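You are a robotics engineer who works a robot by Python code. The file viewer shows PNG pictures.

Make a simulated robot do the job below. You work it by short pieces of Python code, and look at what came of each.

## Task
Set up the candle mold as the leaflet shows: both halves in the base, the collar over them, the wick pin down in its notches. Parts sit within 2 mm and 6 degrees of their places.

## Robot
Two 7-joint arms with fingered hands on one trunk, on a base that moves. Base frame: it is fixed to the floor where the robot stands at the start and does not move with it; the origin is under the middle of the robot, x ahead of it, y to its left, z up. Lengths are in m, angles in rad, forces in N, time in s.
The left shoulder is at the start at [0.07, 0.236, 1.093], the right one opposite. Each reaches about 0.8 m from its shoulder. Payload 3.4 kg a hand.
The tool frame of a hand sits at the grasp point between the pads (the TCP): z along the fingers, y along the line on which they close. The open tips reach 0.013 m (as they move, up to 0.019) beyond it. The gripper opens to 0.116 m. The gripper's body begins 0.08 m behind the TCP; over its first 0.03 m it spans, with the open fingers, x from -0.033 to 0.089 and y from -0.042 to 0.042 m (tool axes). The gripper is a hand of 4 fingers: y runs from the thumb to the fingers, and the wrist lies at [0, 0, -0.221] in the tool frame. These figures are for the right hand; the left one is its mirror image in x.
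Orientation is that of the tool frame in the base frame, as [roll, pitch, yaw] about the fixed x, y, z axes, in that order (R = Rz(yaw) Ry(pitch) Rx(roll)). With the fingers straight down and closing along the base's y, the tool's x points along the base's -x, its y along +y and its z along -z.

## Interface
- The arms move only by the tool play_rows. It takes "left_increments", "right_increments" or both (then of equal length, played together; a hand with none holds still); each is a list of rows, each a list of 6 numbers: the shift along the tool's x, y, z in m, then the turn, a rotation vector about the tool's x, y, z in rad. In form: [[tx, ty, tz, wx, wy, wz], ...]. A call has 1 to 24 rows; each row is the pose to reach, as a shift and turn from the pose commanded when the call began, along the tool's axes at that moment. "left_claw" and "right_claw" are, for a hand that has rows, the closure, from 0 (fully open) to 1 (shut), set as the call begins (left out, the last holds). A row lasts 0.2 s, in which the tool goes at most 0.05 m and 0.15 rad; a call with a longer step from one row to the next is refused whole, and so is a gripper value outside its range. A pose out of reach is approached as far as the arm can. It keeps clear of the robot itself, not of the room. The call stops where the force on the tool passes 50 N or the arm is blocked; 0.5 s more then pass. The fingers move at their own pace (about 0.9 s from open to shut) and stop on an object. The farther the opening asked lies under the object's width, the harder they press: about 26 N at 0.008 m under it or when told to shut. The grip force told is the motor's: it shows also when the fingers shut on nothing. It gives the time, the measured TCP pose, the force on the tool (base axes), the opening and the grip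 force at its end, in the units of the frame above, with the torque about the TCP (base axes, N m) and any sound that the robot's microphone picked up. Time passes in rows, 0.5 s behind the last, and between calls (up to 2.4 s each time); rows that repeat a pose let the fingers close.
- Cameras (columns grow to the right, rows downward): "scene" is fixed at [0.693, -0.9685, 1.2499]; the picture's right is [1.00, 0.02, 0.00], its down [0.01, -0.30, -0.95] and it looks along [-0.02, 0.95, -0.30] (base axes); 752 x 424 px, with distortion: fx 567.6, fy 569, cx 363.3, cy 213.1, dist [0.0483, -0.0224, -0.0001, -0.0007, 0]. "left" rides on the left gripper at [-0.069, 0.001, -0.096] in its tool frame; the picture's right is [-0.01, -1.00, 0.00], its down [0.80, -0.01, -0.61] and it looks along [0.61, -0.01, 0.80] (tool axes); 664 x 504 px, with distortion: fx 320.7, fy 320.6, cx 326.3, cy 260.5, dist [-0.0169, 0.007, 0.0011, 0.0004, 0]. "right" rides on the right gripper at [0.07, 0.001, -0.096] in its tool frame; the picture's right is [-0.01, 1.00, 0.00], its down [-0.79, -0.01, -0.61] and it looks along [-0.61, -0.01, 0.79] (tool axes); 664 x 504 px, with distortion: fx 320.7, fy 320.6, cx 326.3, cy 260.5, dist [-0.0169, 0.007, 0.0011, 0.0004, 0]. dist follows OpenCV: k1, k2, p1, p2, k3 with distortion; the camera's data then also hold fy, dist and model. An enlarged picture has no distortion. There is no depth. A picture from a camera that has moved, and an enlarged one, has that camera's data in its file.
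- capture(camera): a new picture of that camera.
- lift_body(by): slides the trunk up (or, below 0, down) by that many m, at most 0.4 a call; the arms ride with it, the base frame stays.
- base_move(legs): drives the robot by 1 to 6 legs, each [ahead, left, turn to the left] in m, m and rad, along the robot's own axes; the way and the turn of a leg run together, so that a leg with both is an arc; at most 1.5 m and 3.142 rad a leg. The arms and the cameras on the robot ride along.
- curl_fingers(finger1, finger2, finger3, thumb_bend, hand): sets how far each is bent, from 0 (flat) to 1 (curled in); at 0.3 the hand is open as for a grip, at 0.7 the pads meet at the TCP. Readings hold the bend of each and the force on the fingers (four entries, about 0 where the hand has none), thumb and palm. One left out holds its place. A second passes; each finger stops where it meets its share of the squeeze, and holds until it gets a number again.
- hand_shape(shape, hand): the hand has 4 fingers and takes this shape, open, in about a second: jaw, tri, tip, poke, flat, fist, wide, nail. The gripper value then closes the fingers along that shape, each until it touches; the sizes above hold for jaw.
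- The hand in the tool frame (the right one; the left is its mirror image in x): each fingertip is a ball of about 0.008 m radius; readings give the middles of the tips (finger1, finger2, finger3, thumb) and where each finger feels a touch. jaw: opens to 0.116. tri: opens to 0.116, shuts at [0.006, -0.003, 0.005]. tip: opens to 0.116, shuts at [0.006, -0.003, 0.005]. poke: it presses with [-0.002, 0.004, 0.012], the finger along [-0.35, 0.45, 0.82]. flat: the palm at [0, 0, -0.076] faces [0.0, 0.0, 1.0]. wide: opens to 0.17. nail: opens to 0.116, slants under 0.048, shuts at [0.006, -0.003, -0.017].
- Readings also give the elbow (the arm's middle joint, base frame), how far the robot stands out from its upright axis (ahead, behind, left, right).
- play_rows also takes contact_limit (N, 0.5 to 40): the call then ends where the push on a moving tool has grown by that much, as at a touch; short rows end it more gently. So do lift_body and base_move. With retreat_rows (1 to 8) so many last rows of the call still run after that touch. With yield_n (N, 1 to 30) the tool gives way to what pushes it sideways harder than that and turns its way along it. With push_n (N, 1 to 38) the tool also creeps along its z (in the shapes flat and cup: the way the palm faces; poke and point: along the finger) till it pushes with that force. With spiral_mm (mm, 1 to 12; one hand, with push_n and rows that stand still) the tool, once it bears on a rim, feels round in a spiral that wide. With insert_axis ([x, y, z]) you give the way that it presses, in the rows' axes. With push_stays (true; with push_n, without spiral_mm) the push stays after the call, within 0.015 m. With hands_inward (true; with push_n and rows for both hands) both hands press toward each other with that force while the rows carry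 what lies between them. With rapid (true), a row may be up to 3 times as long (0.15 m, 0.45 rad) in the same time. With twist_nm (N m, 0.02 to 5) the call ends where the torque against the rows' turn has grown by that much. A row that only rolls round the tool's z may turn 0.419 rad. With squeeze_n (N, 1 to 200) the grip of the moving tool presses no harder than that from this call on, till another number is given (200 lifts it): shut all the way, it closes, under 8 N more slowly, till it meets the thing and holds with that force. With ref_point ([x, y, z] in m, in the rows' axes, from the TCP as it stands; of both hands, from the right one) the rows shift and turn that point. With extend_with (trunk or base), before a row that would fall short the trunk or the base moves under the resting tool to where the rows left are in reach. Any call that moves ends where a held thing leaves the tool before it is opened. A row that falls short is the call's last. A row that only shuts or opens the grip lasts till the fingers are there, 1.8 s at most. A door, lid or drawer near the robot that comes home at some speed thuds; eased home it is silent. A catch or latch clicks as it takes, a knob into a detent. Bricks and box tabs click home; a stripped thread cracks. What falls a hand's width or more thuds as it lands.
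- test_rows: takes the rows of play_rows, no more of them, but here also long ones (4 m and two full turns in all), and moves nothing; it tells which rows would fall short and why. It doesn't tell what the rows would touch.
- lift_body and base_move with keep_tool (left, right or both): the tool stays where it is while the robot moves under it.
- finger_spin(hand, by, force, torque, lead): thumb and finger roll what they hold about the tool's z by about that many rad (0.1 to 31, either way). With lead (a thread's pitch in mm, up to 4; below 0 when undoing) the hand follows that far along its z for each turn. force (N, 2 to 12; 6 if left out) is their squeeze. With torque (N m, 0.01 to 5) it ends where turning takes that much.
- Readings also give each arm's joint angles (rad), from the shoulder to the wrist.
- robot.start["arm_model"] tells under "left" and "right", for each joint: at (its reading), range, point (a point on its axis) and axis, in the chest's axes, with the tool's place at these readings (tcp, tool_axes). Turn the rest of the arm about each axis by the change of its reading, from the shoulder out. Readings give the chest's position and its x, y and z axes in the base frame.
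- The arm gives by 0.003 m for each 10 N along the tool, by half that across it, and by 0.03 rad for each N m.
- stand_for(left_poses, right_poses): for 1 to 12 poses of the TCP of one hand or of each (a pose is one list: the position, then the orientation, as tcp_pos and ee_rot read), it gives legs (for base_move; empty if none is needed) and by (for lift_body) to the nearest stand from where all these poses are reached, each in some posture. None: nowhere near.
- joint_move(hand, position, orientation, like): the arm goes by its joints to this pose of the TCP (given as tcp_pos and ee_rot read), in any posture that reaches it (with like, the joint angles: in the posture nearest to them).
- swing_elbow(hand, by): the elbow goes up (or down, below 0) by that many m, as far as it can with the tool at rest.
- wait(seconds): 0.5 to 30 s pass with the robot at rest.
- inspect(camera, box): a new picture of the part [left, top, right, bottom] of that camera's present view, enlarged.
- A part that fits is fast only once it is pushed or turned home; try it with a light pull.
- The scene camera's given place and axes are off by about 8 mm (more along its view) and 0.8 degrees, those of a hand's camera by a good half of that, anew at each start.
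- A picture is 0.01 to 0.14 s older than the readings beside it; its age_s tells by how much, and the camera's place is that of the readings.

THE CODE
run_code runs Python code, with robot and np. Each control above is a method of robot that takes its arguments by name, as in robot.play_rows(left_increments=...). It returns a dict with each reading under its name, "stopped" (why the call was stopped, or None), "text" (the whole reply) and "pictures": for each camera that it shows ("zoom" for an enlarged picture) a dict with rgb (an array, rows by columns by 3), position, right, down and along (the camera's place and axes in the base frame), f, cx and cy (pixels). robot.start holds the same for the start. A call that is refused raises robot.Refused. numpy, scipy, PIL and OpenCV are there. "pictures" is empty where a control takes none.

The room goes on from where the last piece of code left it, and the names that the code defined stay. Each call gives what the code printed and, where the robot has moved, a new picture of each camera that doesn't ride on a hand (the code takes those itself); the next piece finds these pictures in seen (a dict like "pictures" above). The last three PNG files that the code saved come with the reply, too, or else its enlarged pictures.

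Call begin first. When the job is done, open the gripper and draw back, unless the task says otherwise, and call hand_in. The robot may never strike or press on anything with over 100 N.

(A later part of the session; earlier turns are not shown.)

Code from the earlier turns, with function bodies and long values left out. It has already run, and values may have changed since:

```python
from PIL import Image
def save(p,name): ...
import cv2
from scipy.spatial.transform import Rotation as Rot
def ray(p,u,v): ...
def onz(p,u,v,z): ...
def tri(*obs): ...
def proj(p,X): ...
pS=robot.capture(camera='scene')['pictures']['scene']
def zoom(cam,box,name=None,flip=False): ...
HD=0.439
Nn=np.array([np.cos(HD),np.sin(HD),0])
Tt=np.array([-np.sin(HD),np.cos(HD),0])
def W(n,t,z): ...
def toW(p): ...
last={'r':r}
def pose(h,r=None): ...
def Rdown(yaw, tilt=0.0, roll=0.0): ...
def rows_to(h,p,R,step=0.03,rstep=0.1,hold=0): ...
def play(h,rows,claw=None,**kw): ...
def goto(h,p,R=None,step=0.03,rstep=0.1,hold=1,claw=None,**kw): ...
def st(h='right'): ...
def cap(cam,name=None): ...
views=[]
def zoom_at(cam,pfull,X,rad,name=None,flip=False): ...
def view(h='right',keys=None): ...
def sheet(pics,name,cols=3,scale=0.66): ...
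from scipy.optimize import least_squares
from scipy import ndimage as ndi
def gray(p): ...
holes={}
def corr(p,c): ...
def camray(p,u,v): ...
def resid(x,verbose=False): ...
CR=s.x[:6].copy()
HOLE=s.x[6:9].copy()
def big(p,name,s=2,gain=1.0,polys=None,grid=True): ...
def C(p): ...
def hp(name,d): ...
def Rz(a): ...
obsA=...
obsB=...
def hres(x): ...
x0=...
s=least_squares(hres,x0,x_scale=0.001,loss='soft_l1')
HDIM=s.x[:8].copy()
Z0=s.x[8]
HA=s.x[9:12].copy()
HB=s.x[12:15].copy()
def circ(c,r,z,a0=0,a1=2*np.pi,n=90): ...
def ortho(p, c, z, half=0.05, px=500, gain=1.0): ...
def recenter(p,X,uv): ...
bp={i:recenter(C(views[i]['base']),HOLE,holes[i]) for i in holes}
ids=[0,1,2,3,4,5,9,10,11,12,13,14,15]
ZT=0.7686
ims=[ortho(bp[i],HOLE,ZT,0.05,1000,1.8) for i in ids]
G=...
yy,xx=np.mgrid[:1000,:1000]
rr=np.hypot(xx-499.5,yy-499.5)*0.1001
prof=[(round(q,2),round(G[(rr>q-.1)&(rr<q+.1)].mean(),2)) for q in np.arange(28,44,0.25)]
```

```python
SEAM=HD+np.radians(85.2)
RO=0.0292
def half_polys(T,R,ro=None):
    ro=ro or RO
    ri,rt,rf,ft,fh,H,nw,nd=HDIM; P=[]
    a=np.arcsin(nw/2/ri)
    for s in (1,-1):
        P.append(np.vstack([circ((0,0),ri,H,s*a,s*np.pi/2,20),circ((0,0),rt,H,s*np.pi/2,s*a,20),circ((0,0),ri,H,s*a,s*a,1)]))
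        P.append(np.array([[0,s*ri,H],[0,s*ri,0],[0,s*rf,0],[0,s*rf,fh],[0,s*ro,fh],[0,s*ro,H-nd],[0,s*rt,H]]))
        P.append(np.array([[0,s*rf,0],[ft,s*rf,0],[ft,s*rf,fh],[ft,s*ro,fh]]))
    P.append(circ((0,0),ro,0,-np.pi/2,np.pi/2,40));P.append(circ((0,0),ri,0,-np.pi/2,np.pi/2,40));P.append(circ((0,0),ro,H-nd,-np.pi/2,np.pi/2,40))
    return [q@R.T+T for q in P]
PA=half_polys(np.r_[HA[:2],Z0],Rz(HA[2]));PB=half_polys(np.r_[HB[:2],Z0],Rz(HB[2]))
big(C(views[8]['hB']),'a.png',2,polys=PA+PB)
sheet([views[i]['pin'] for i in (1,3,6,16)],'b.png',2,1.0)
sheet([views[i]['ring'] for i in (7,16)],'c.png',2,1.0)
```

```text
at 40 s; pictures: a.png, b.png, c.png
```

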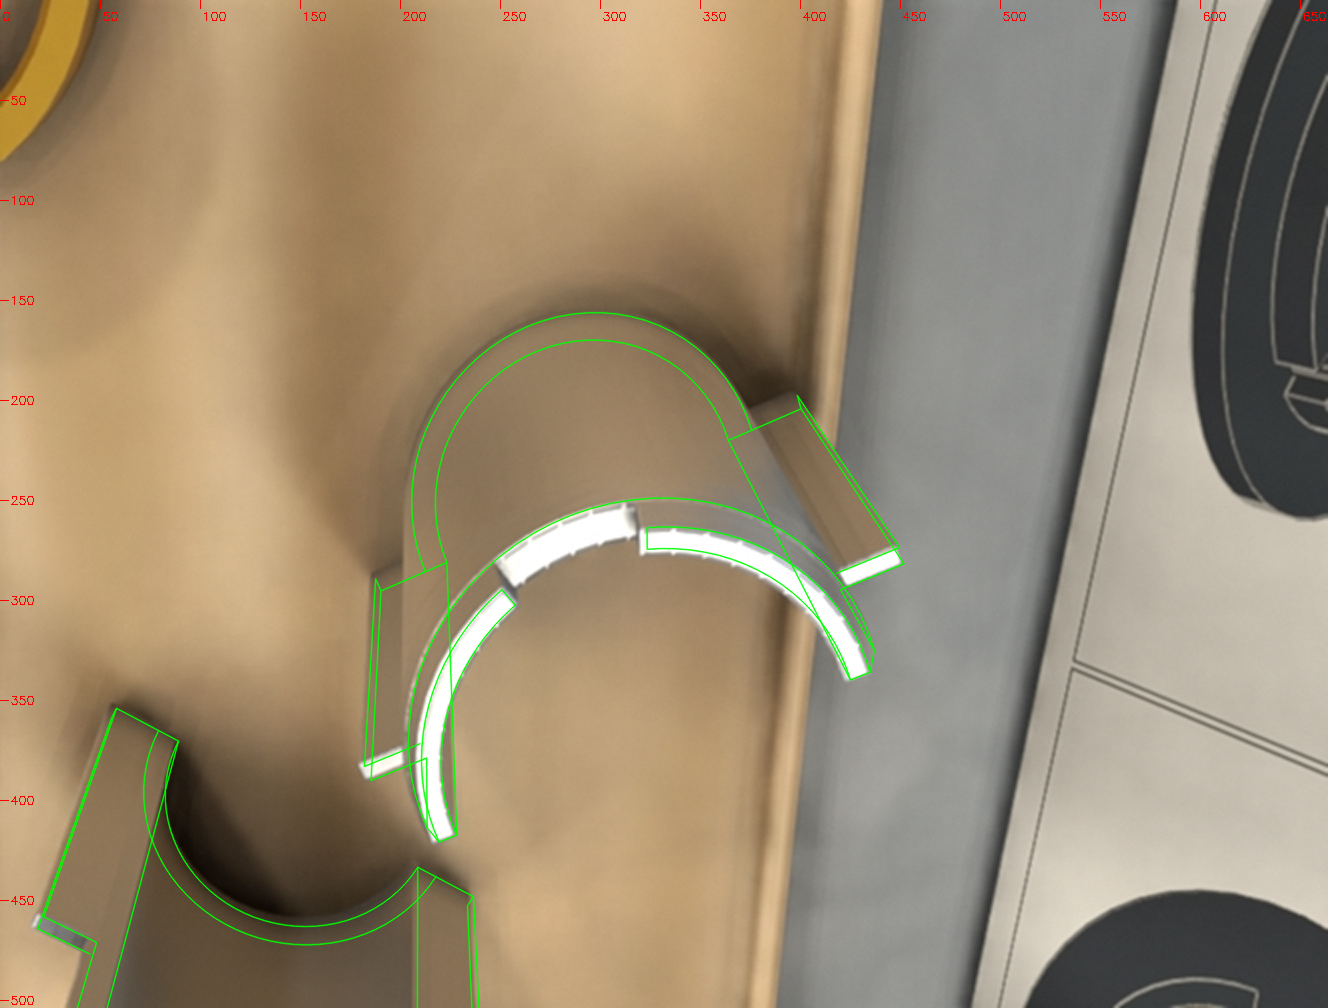

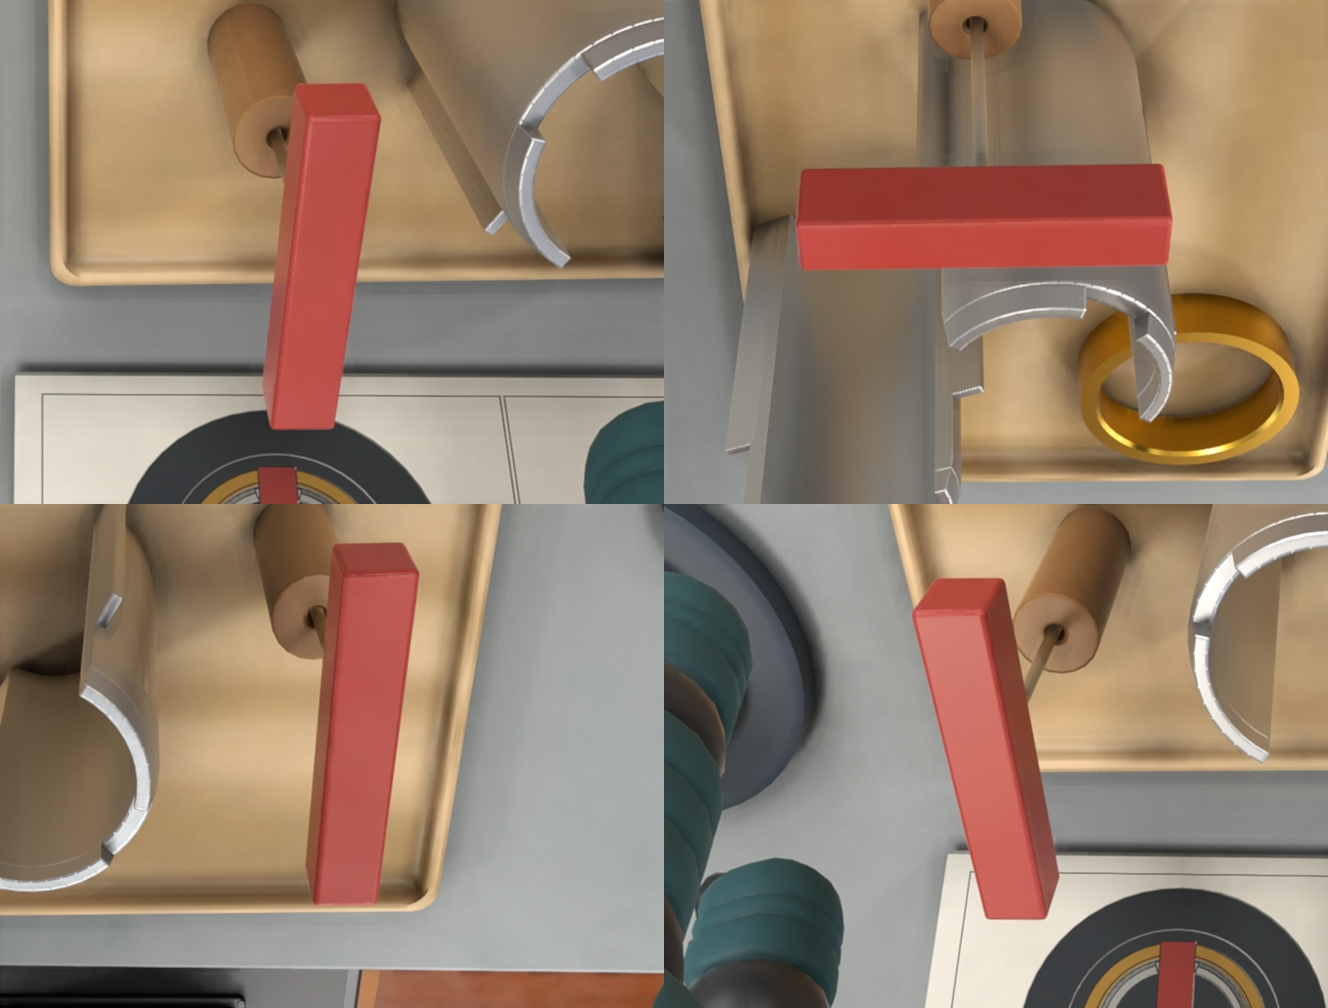

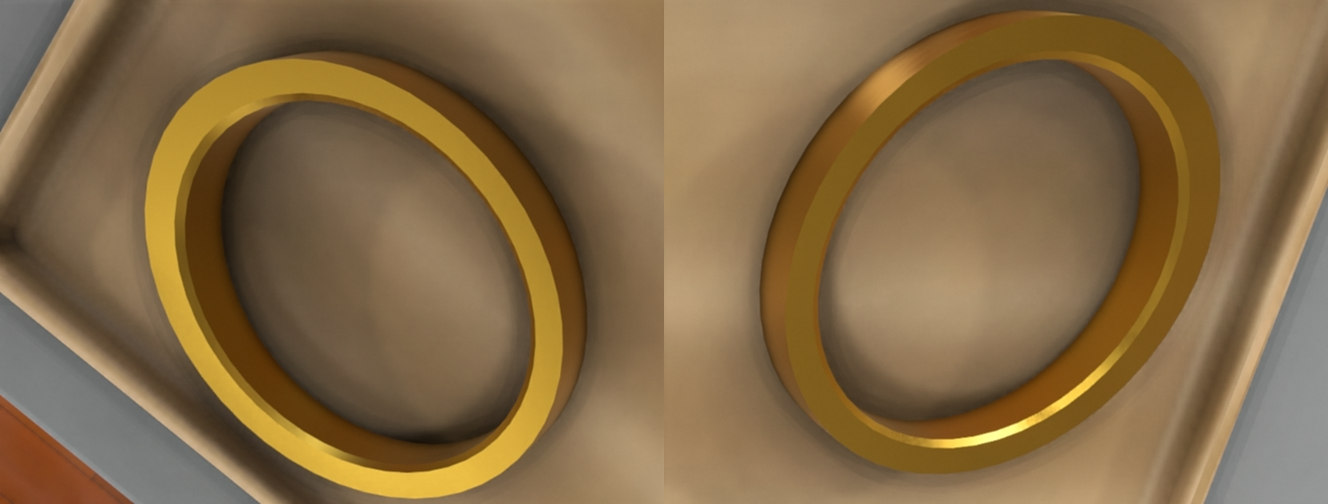

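```python
obsP={1:{(-1,-1,0):(305,117),(-1,1,0):(380,116),(1,-1,0):(270,429),(1,1,0):(335,429),(-1,-1,1):(297,85),(-1,1,1):(365,84)},
6:{(1,1,0):(344,69),(1,-1,0):(419,69),(-1,1,0):(314,399),(-1,-1,0):(378,399),(1,1,1):(333,40),(1,-1,1):(405,39)},
16:{(-1,-1,0):(251,111),(-1,1,0):(322,108),(1,-1,0):(322,414),(1,1,0):(383,414),(-1,-1,1):(269,75),(-1,1,1):(340,74)},
3:{(1,-1,0):(133,221),(-1,-1,0):(508,218),(1,1,0):(138,269),(-1,1,0):(504,264),(1,-1,1):(138,170),(-1,-1,1):(499,164)}}
def pres(x):
    R=Rot.from_rotvec(x[3:6]).as_matrix()@Rz(HD);out=[]
    for vi,pts in obsP.items():
        p=C(views[vi]['pin'])
        for (a,b,c),uv in pts.items(): out+=list(proj(p,x[:3]+R@np.array([a*x[6]/2,b*x[7]/2,-c*x[8]]))[0]-uv)
    return np.array(out)
s=least_squares(pres,np.r_[W(0.69,-0.16,0.88),0,0,0,0.08,0.012,0.016],x_scale=0.001);print(s.x,toW(s.x[:3]),np.round(s.fun,1));PIN=s.x.copy()
x=tri((C(views[1]['pin']),277,137),(C(views[3]['pin']),313,24),(C(views[6]['pin']),317,111),(C(views[16]['pin']),389,130));print('holder',toW(x[0]),x[1])
obsR={7:{'o':[(146,210),(283,58),(563,335),(412,498),(170,118),(470,145),(220,398)],'i':[(175,220),(304,92),(535,335),(410,472)],'b':[(586,310),(330,52)],'bi':[(222,215),(430,442)]},
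16:{'o':[(556,170),(405,15),(122,320),(280,473)],'i':[(526,185),(390,51),(155,310),(285,448)],'b':[(96,290),(365,11)],'bi':[(477,175),(250,421)]},
17:{'o':[(121,262),(340,28),(533,225),(312,464)],'i':[(149,260),(335,63),(497,225),(312,439)],'b':[(335,17)],'bi':[(482,215),(315,405)]}}
def rres(x):
    out=[]
    for vi,d in obsR.items():
        p=C(views[vi]['ring'])
        for k,pts in d.items():
            z,r_={'o':(x[2],x[3]),'i':(x[2],x[4]),'b':(x[5],x[3]),'bi':(x[5],x[6])}[k]
            for uv in pts: out.append(np.linalg.norm(onz(p,*uv,z)[:2]-x[:2])-r_)
    return np.array(out)*1000
s=least_squares(rres,np.r_[W(0.62,0.045,0.765),0.037,0.031,0.749,0.03],x_scale=0.001);print(s.x,toW(s.x[:3]),np.round(s.fun,1));RING=s.x.copy()
```

```text
[ 0.6981  0.1454  0.8748  0.0147 -0.0028  0.0106  0.0724  0.0136  0.0146] [ 0.6937 -0.1651  0.8748] [-3.1 -3.1 -3.6 -2.8 -3.8 -4.9 -5.5 -5.  -6.3 -3.1 -3.3 -2.8 -1.  -2.4  0.4 -3.7 -1.4 -1.8 -1.8 -2.8 -0.9 -1.7 -0.3 -2.  -2.4 -2.3  0.7  0.7 -1.2
 -0.1 -1.   0.3  2.8  1.9  1.9  2.8  1.4  5.8 -0.7  4.7  1.2  4.7 -1.7  5.9  1.6  2.7 -0.4  4.6]
holder [ 0.6944 -0.1641  0.8073] [0.001, 0.0008, 0.0003, 0.0005]
[0.5437 0.3014 0.7628 0.0364 0.0314 0.7467 0.0308] [0.6203 0.0417 0.7628] [-0.4  0.   0.6  0.3  0.1 -0.4 -0.2 -0.2  0.2  0.6  0.3  0.3 -0.3 -0.3 -0.3 -0.   0.4 -0.  -0.5  0.3  0.5 -0.8 -0.2  0.   0.3  0.4 -0.4 -0.3 -0.1
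  0.3  0.4 -0.2 -0.2 -0.9  0.6 -0.5  0.3  0.2]
at 40 s; pictures: none, as the robot has not moved
```

```python
goto('right',W(0.68,-0.33,0.96),Rdown(HD+1.2),0.04,0.14)
def tips(h='right'): return np.array(last['r'][h+'_fingertips'])
def hold(h,n=3,claw=None,**kw): return play(h,[[0.]*6]*n,claw,**kw)
def szoom(X,rad,name=None): return zoom_at('scene',pS,X,rad,name)
pics=[]
for shp in ('tri','tip'):
    last['r']=robot.hand_shape(shape=shp,hand='right'); print(shp,tips().tolist(),last['r']['right_bend'])
    for c in (0.5,0.75,0.95):
        hold('right',5,c); print(c,last['r']['right_grip_width'],tips().tolist(),last['r']['right_bend'])
        if c>0.6: pics+= [szoom(pose('right')[0]+[0,0,0.04],0.08),cap('right')]
sheet(pics[0::2],'a.png',2,1.0);sheet(pics[1::2],'b.png',2,0.9)
```

```text
goto err 0.0034 0.007
tri [[0.0187, 0.0662, 0.005], [-0.0193, 0.066, 0.0051], [-0.0196, -0.0659, 0.0051], [0.0186, -0.0659, 0.0041]] [0.3, 0.3, 0.3, 0.3]
0.5 0.057 [[0.0187, 0.0363, 0.0043], [-0.0189, 0.0373, 0.0034], [-0.0187, -0.0375, 0.0039], [0.0191, -0.0359, 0.0045]] [0.5, 0.5, 0.5, 0.5]
0.75 0.0296 [[0.0191, 0.0224, 0.0042], [-0.0189, 0.0214, 0.004], [-0.0195, -0.0224, 0.0043], [0.019, -0.0235, 0.0049]] [0.6, 0.6, 0.6, 0.6]
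0.95 0.0045 [[0.0193, 0.0106, 0.0047], [-0.019, 0.011, 0.0052], [-0.0187, -0.0109, 0.0054], [0.0182, -0.0112, 0.0049]] [0.68, 0.68, 0.68, 0.68]
tip [[0.0192, 0.0636, 0.0051], [-0.0193, 0.0643, 0.0049], [-0.0193, -0.0638, 0.0048], [0.0188, -0.0655, 0.0048]] [0.31, 0.31, 0.31, 0.3]
0.5 0.0576 [[0.0186, 0.0366, 0.004], [-0.019, 0.037, 0.0039], [-0.0186, -0.037, 0.0042], [0.0192, -0.0366, 0.0044]] [0.5, 0.5, 0.5, 0.5]
0.75 0.0282 [[0.0182, 0.023, 0.0053], [-0.0184, 0.0221, 0.0053], [-0.0192, -0.0223, 0.0042], [0.0195, -0.0214, 0.0052]] [0.6, 0.6, 0.6, 0.6]
0.95 0.0058 [[0.0188, 0.0103, 0.0035], [-0.0186, 0.0096, 0.0046], [-0.0189, -0.0104, 0.0052], [0.0195, -0.0111, 0.0055]] [0.68, 0.68, 0.68, 0.68]
at 57 s; pictures: scene, a.png, b.png
```

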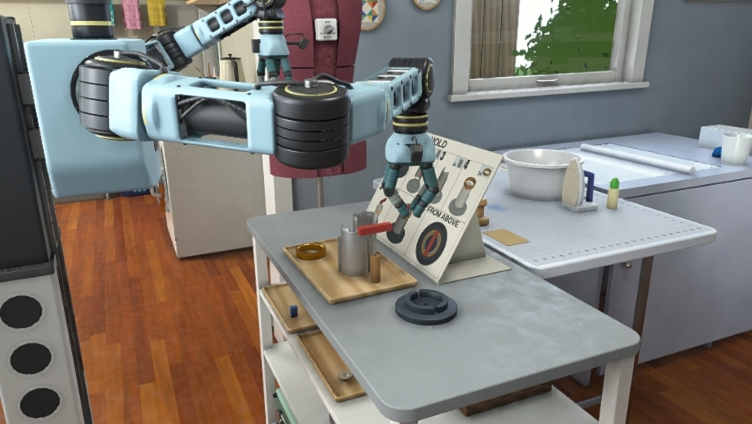

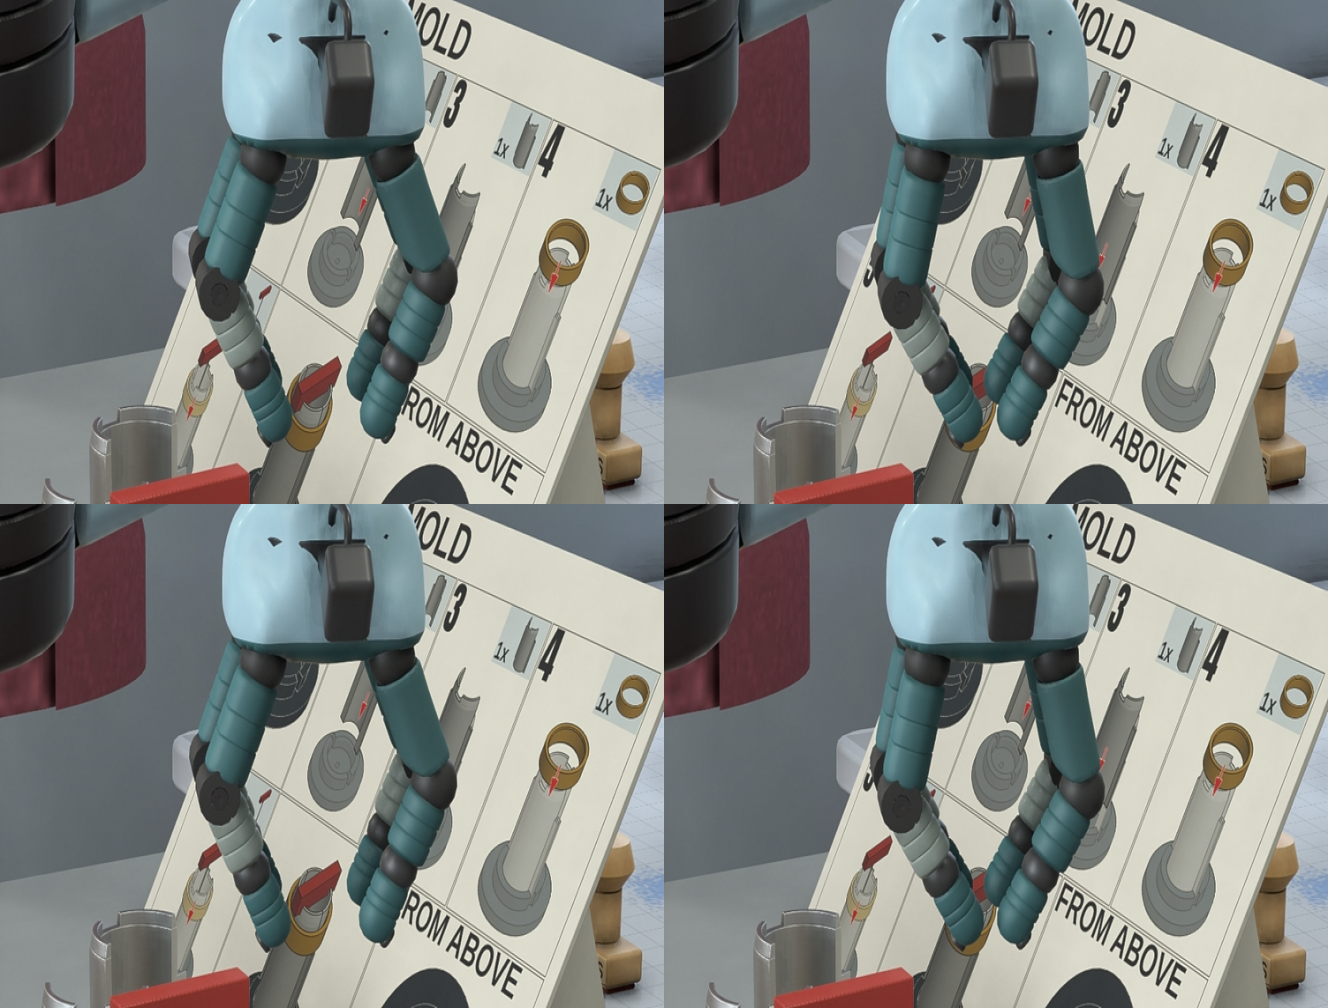

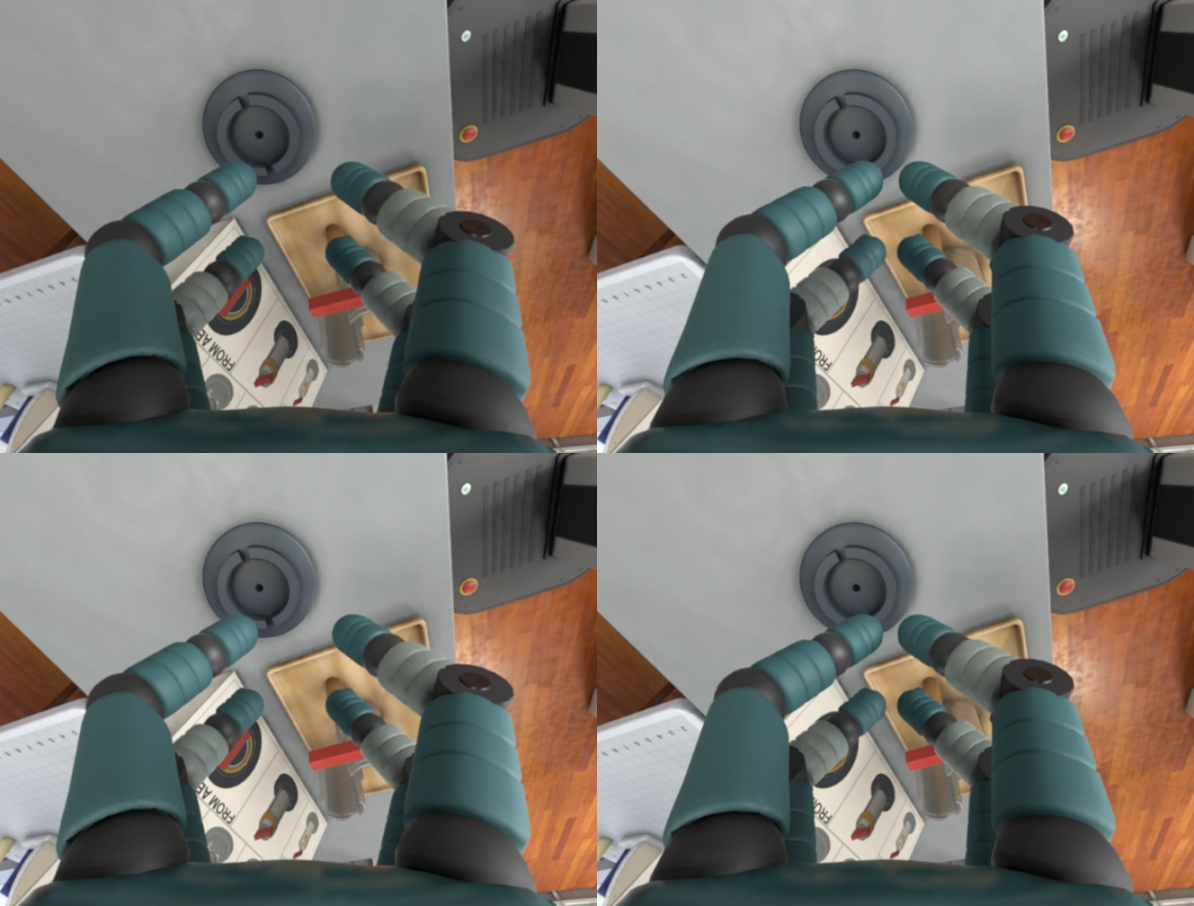

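```python
def curl(h='right',**kw):
    r=robot.curl_fingers(hand=h,**kw); last['r']=r
    if r['stopped']: print('STOPPED',r['stopped'])
    print('curl',kw,'tips',r[h+'_fingertips'],'bend',r[h+'_bend'],'ff',r[h+'_finger forces'],'w',r[h+'_grip_width'],'gf',r[h+'_grip_force']); return r
last['r']=robot.hand_shape(shape='jaw',hand='right')
pics=[]
for kw in (dict(finger1=0.63,thumb_bend=0.63,finger2=0.0,finger3=0.0),dict(finger2=0.8,finger3=0.5),dict(finger2=1.0,finger3=0.3),dict(finger2=0.3,finger3=0.3,finger1=0.75,thumb_bend=0.75)):
    r=curl(**kw); pics+=[szoom(pose('right')[0]+[0,0,0.04],0.09),cap('right')]
print(r['text'])
sheet(pics[0::2],'a.png',2,0.9);sheet(pics[1::2],'b.png',2,0.7)
```

```text
curl {'finger1': 0.63, 'thumb_bend': 0.63, 'finger2': 0.0, 'finger3': 0.0} tips [[0.0197, 0.0215, 0.0063], [-0.0184, 0.0916, -0.0122], [-0.0191, -0.0921, -0.012], [0.0187, -0.0181, 0.0052]] bend [0.6, 0.0, 0.0, 0.63] ff [0.0, 0.0, 0.0, 0.0, 0.0, 0.0] w 0.0252 gf 0.1
curl {'finger2': 0.8, 'finger3': 0.5} tips [[0.0185, 0.0175, 0.0048], [-0.0187, 0.0379, 0.0105], [-0.0195, -0.0543, 0.0073], [0.0187, -0.0181, 0.0052]] bend [0.63, 0.49, 0.38, 0.63] ff [0.0, 0.0, 0.1, 0.1, 0.0, 0.0] w 0.0212 gf 0.0
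curl {'finger2': 1.0, 'finger3': 0.3} tips [[0.0185, 0.0175, 0.0048], [-0.0191, -0.0157, -0.0091], [-0.0184, -0.0654, 0.0042], [0.0187, -0.0181, 0.0052]] bend [0.63, 0.84, 0.3, 0.63] ff [0.0, 0.0, 0.0, 0.0, 0.0, 0.0] w 0.0212 gf 0.0
curl {'finger2': 0.3, 'finger3': 0.3, 'finger1': 0.75, 'thumb_bend': 0.75} tips [[0.0191, 0.0074, 0.0022], [-0.0189, 0.033, 0.0068], [-0.0184, -0.0654, 0.0042], [0.0194, -0.005, 0.0028]] bend [0.71, 0.52, 0.3, 0.72] ff [0.0, 0.0, 0.1, 0.0, 0.0, 0.0] w 0.0001 gf 0.0
clock: 63.9
left_tcp_pos: [0.4534, 0.4522, 1.114]
left_ee_rot: [-3.141, -0.002, -2.702]
left_ft_force: [-0.3, 0.7, -0.8]
left_mean force: [-0.31, 0.02, 0.1]
left_torque: [0.01, 0.0, 0.04]
left_grip_width: 0.1161
left_grip_force: 0.1
left_shape: jaw
left_bend: [0.3, 0.3, 0.3, 0.3]
left_finger forces: [0.0, 0.1, 0.1, 0.0, 0.1, 0.0]
left_fingertips: [[-0.0192, 0.0663, 0.0047], [0.0195, 0.0668, 0.0046], [0.0196, -0.0665, 0.005], [-0.0193, -0.0659, 0.0058]]
left_joint angles: [1.712, 1.124, -1.227, 1.789, -1.396, 2.012, -0.855]
left_elbow: [0.1814, 0.4961, 1.2038]
right_tcp_pos: [0.7576, -0.0107, 0.9602]
right_ee_rot: [-3.137, 0.003, -1.498]
right_ft_force: [0.0, 0.5, 0.1]
right_mean force: [-0.15, -0.03, -0.14]
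right_torque: [-0.02, -0.01, 0.03]
right_grip_width: 0.0001
right_grip_force: 0.0
right_shape: fingers
right_bend: [0.71, 0.52, 0.3, 0.72]
right_finger forces: [0.0, 0.0, 0.1, 0.0, 0.0, 0.0]
right_fingertips: [[0.0191, 0.0074, 0.0022], [-0.0189, 0.033, 0.0068], [-0.0184, -0.0654, 0.0042], [0.0194, -0.005, 0.0028]]
right_joint angles: [1.429, 0.834, -1.353, 1.609, -1.667, 1.682, 1.124]
right_elbow: [0.6154, -0.2839, 1.151]
trunk travel left (down, up): [-0.681, 0.259]
robot x, y, heading: [0.1954, -0.0173, 0.439]
stands out: [0.597, 0.263, 0.541, 0.49]
chest position: [0.1956, -0.0163, 1.1732]
chest axes: [[0.9057, 0.4238, -0.0028], [-0.4238, 0.9057, -0.0003], [0.0024, 0.0015, 1.0]]
at 64 s; pictures: scene, a.png, b.png
```

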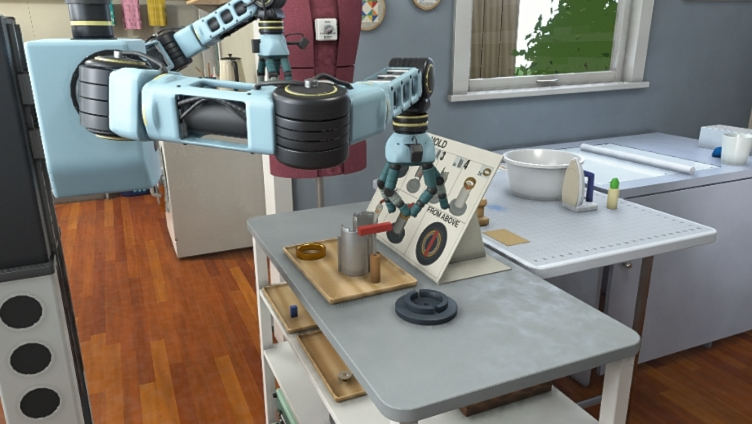

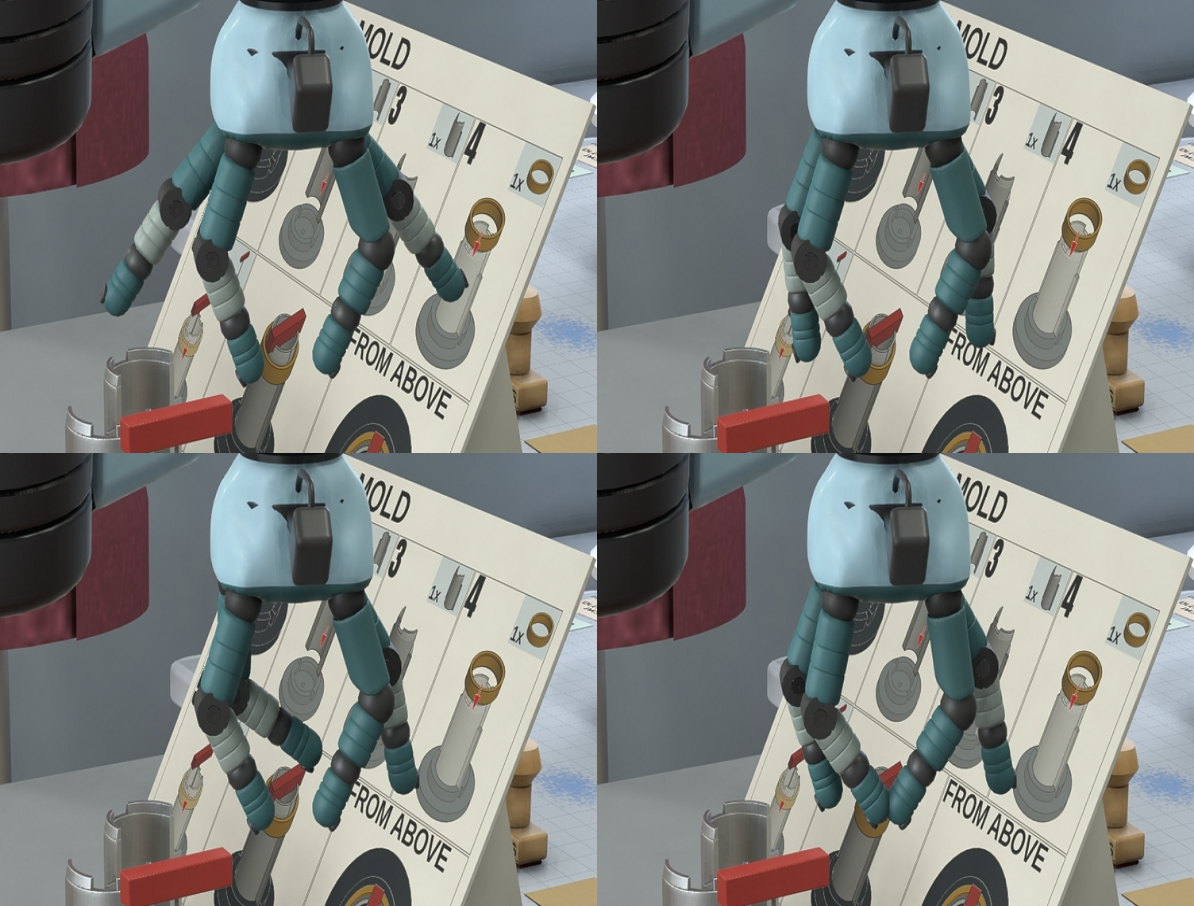

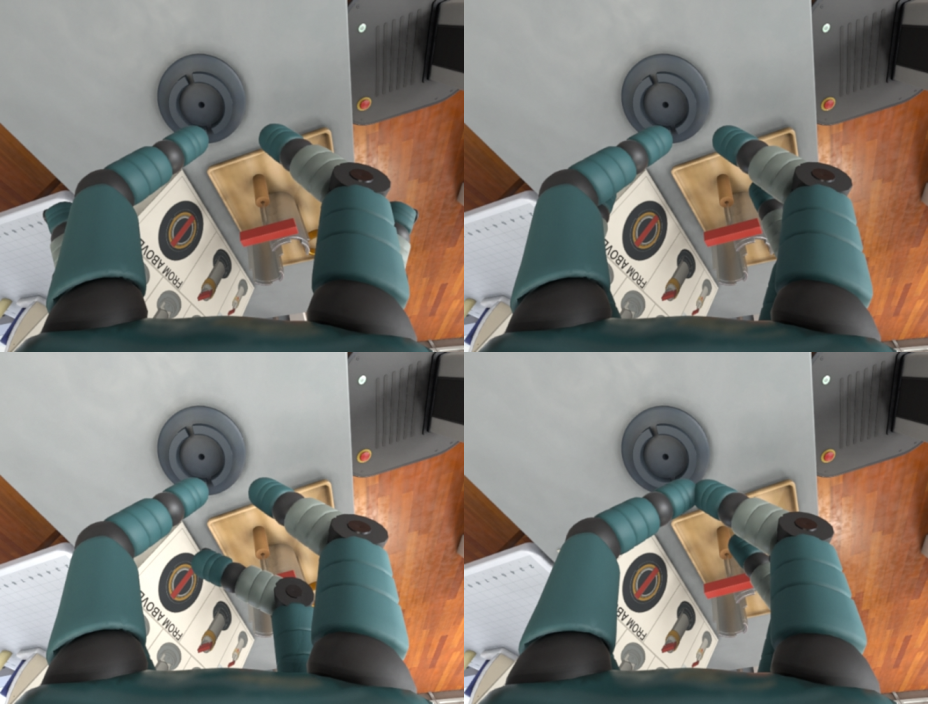

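```python
def wait(s=1.0):
    r=robot.wait(seconds=s); last['r']=r; return r
def fs(h='right'):
    r=last['r']; print('tips',r[h+'_fingertips'],'bend',r[h+'_bend'],'ff',r[h+'_finger forces'],'w',r[h+'_grip_width'],'gf',r[h+'_grip_force'],'meanF',r.get(h+'_mean force'))
pics=[]
curl(finger1=0.63,thumb_bend=0.63,finger2=1.0,finger3=0.3);wait(1.5);fs();pics+=[szoom(pose('right')[0]+[0,0,0.04],0.09),cap('right')]
curl(finger3=0.7);wait(1.0);fs();pics+=[szoom(pose('right')[0]+[0,0,0.04],0.09),cap('right')]
sheet(pics,'a.png',2,0.9)
```

```text
curl {'finger1': 0.63, 'thumb_bend': 0.63, 'finger2': 1.0, 'finger3': 0.3} tips [[0.0189, 0.0172, 0.0043], [-0.0186, -0.0109, -0.0107], [-0.0184, -0.0654, 0.0042], [0.0192, -0.018, 0.0043]] bend [0.63, 0.82, 0.3, 0.62] ff [0.0, 0.0, 0.0, 0.0, 0.0, 0.0] w 0.0213 gf 0.1
tips [[0.0189, 0.0172, 0.0043], [-0.0188, -0.0209, -0.0379], [-0.0184, -0.0654, 0.0042], [0.0192, -0.018, 0.0043]] bend [0.63, 0.98, 0.3, 0.62] ff [0.0, 0.0, 0.0, 0.0, 0.0, 0.0] w 0.0213 gf 0.1 meanF [0.02, -0.02, 0.1]
curl {'finger3': 0.7} tips [[0.0189, 0.0172, 0.0043], [-0.0189, -0.0205, -0.0417], [-0.0188, -0.0149, 0.007], [0.0192, -0.018, 0.0043]] bend [0.63, 1.0, 0.65, 0.62] ff [0.1, 0.0, 0.1, 0.0, 0.1, 0.0] w 0.0213 gf 0.0
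tips [[0.0189, 0.0172, 0.0043], [-0.0189, -0.0205, -0.0417], [-0.0186, -0.0097, 0.0042], [0.0192, -0.018, 0.0043]] bend [0.63, 1.0, 0.68, 0.62] ff [0.1, 0.1, 0.0, 0.1, 0.0, 0.1] w 0.0213 gf 0.1 meanF [0.08, 0.08, -0.06]
at 69 s; pictures: scene, a.png
```

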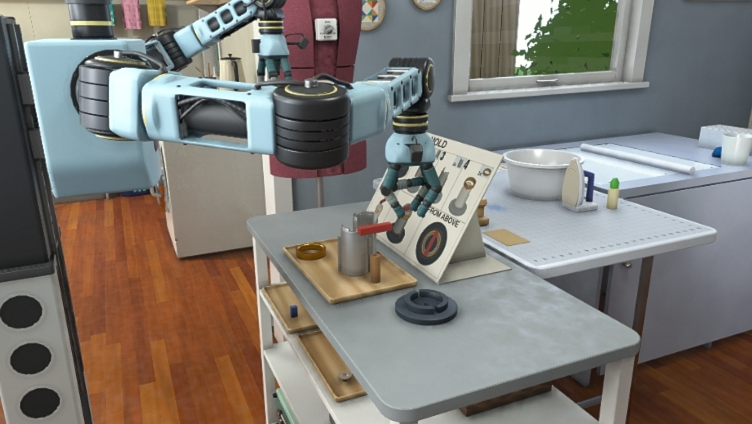

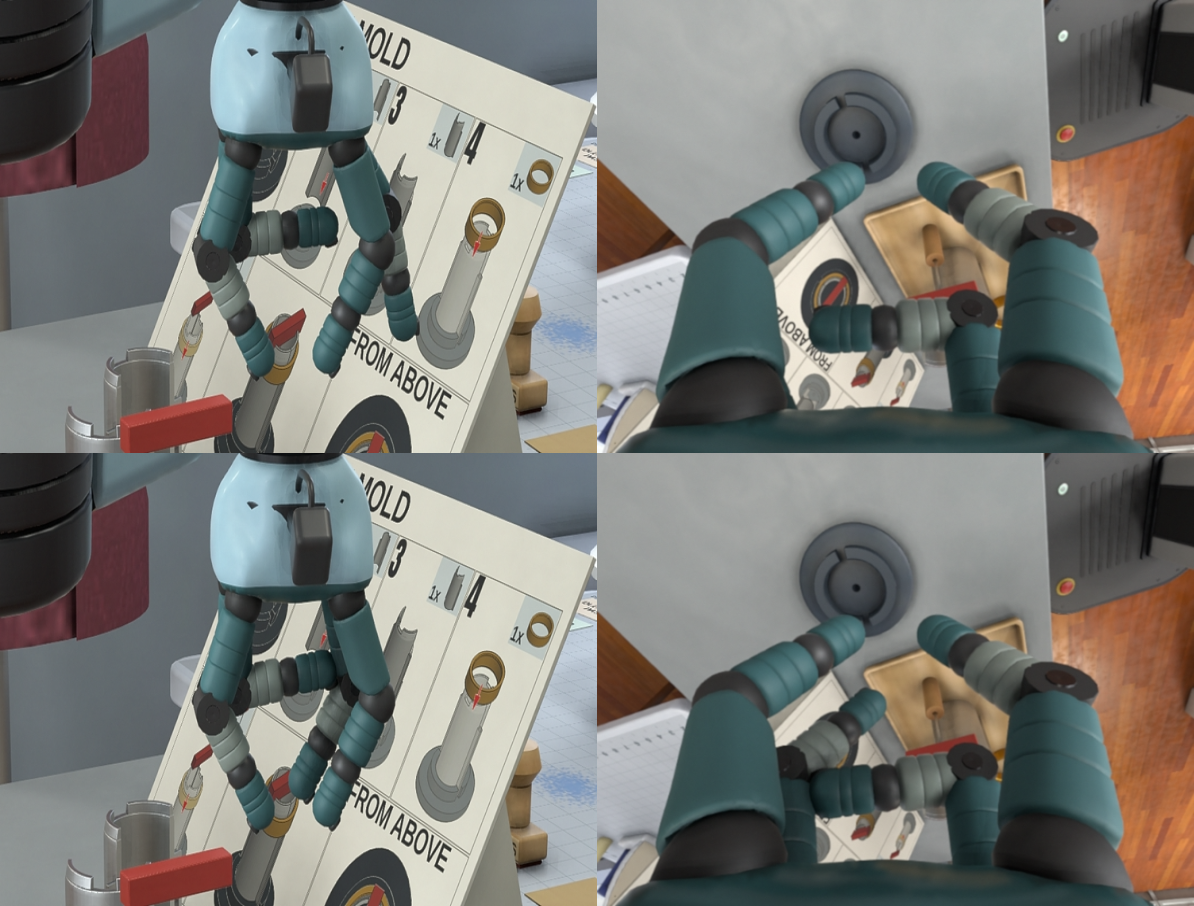

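```python
curl(finger3=0.55)
PT=np.array([0.019,0,0.0045]);RM=0.0272
def pinch_pose(hc,z,thumb_out):
    a=hc[2]; P=np.array([hc[0]+RM*np.cos(a),hc[1]+RM*np.sin(a),z]); R=Rdown(a+(np.pi/2 if thumb_out else -np.pi/2))
    return P-R@PT,R
ZP=Z0+HDIM[5]-0.017
p,R=pinch_pose(HB,ZP,True)
goto('right',W(0.70,-0.15,0.97),Rdown(HD+2.6),0.04,0.14)
goto('right',[p[0],p[1],0.96],R,0.03,0.12)
goto('right',p+[0,0,0.045],R,0.015,hold=2);st();fs()
pf=cap('right'); big(C(pf),'a.png',1.5 and 2,polys=PA+PB)
zB=zoom_at('right',pf,np.r_[HB[:2],0.82],0.06); big(C(zB),'b.png',2,polys=PB)
```

```text
curl {'finger3': 0.55} tips [[0.0189, 0.0172, 0.0043], [-0.0189, -0.0205, -0.0417], [-0.0194, -0.0282, 0.0051], [0.0192, -0.018, 0.0043]] bend [0.63, 1.0, 0.56, 0.62] ff [0.0, 0.0, 0.0, 0.0, 0.0, 0.0] w 0.0213 gf 0.1
goto err 0.003 0.01
goto err 0.0031 0.004
goto err 0.0033 0.004
right W [ 0.6999 -0.0222  0.8877] pos [0.643, 0.2774, 0.8877] rot [3.14, 0.001, 0.833] F [0.2, 0.6, -0.9] T [0.0, 0.01, 0.03] w 0.0214 gf 0.1 q [1.422, -0.202, -1.534, 0.74, -1.721, 1.506, -1.021]
tips [[0.0189, 0.0172, 0.0043], [-0.0189, -0.0205, -0.0417], [-0.0192, -0.0289, 0.0047], [0.0192, -0.018, 0.0043]] bend [0.63, 1.0, 0.55, 0.62] ff [0.0, 0.0, 0.0, 0.1, 0.0, 0.1] w 0.0214 gf 0.1 meanF [0.48, 0.61, -0.2]
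at 78 s; pictures: scene, a.png, b.png
```

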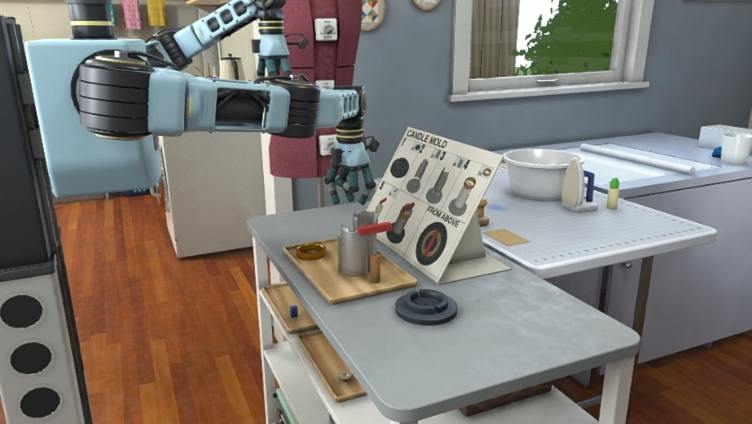

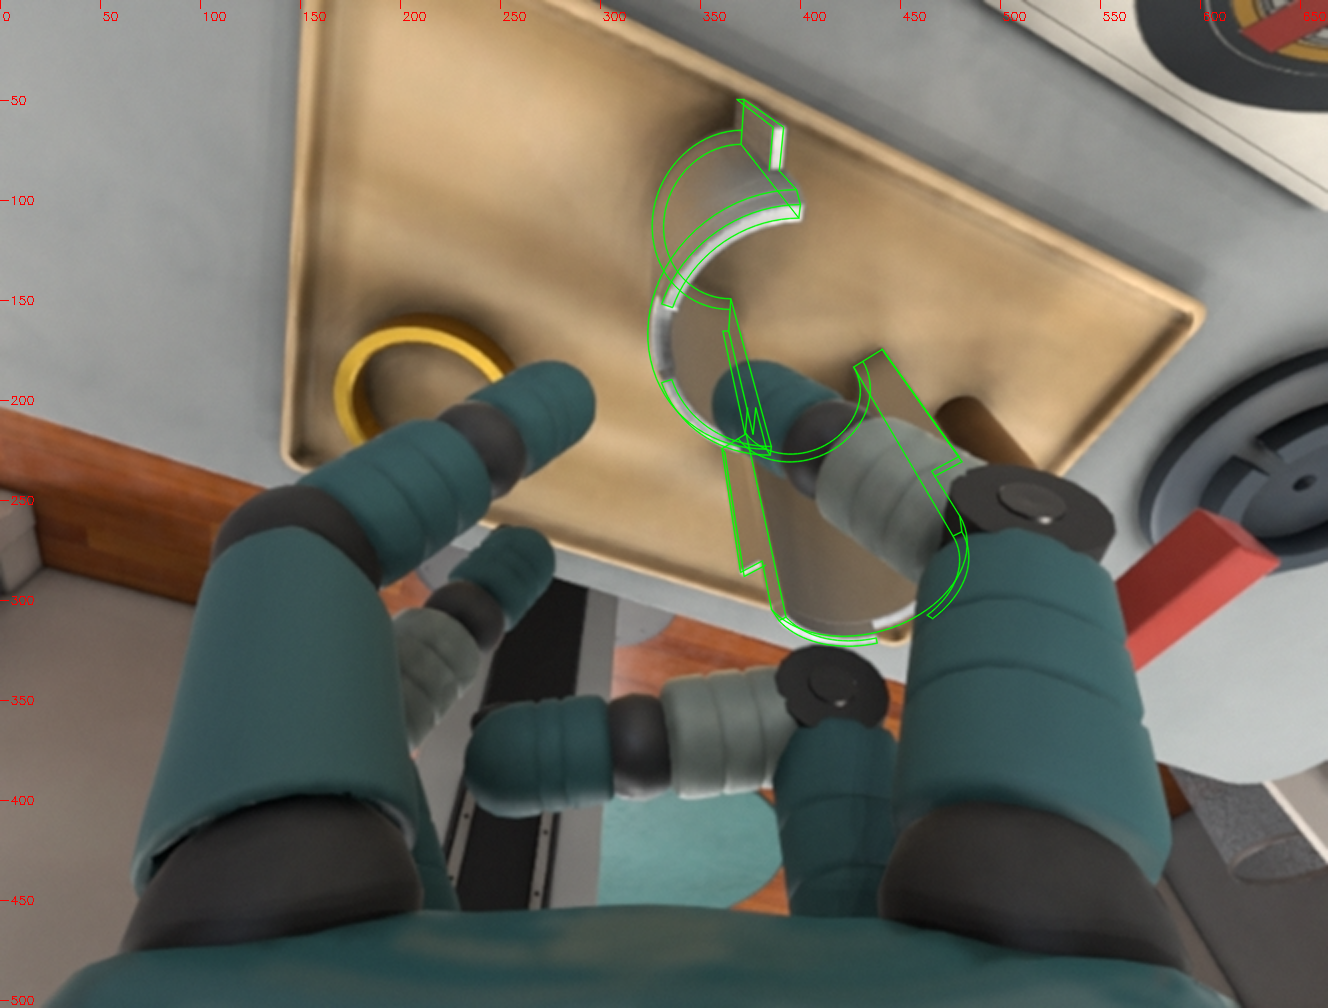

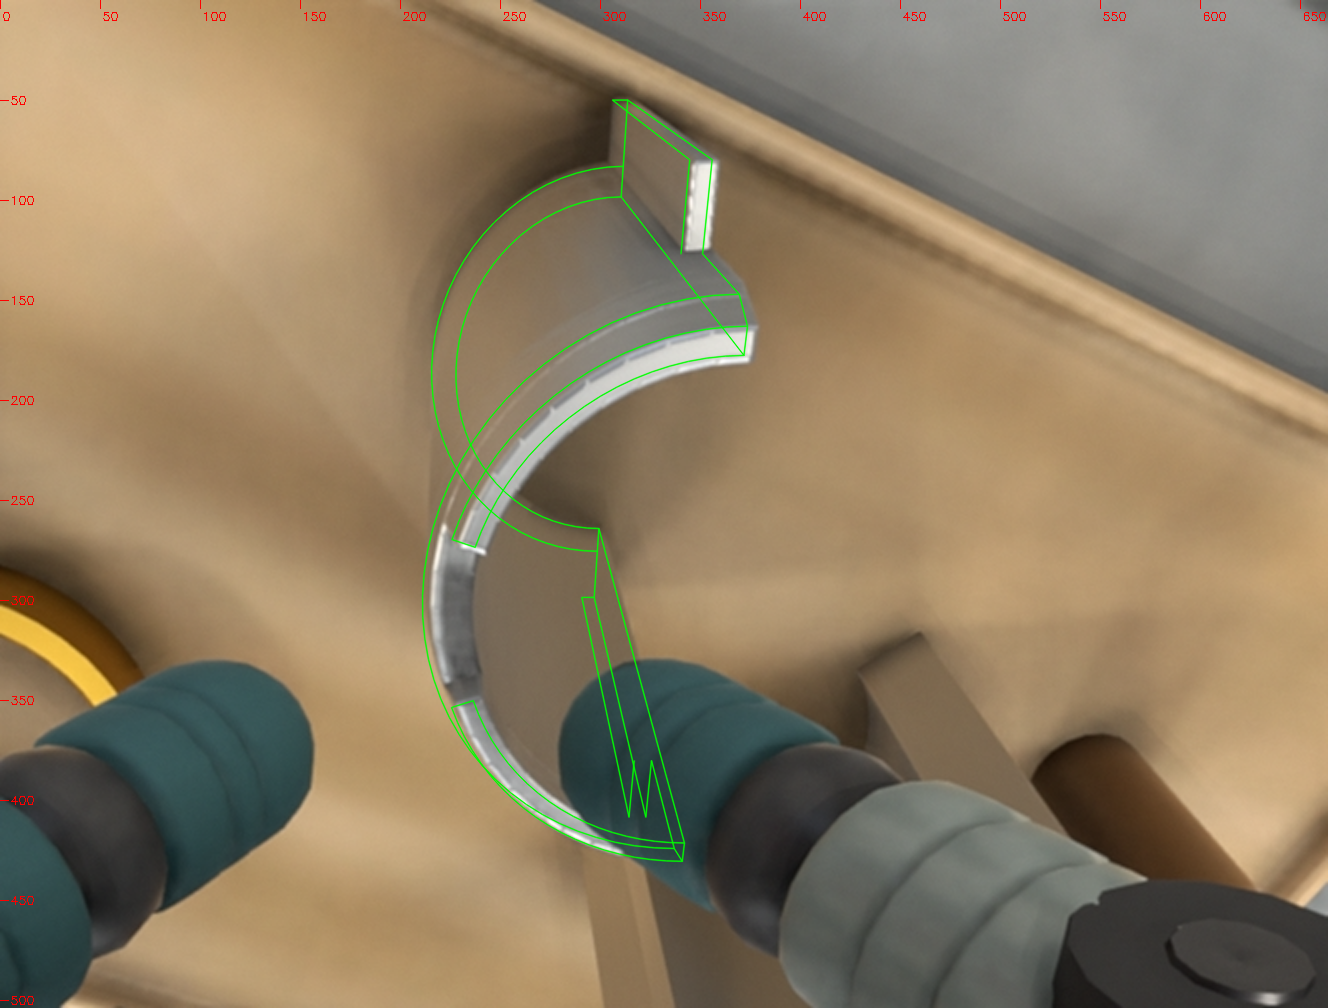

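```python
def err(h,p,R):
    p1,R1=pose(h); return toW(p1-p)*1000, toW(Rot.from_matrix(R1@R.T).as_rotvec())*1000
tp=p+[0,0,0.04]
for i in range(4):
    goto('right',tp,R,0.01,hold=2); print(*err('right',tp,R),last['r']['chest position'])
for i in range(3):
    wait(0.6); print('w',*err('right',tp,R))
```

```text
[0.1606 0.2838 1.2292] [ 7.0669 -2.5171 -6.6489] [0.1956, -0.0149, 1.1727]
[-0.9571  0.2563  0.4292] [-2.2363  1.2391  3.3387] [0.1954, -0.0147, 1.1727]
[-1.0476  0.2988 -0.9708] [-4.0844  0.4744  3.3407] [0.1955, -0.0148, 1.1727]
[ 1.2153 -0.7638 -0.1708] [ 4.2516  1.7369 -5.6629] [0.1955, -0.0149, 1.1727]
w [ 1.3538 -0.9393 -0.0708] [ 4.2516  1.7369 -5.6629]
w [ 1.3963 -0.8488 -0.0708] [ 4.2516  1.7369 -5.6629]
w [ 1.3963 -0.8488 -0.0708] [ 4.2516  1.7369 -5.6629]
at 82 s; pictures: scene
```

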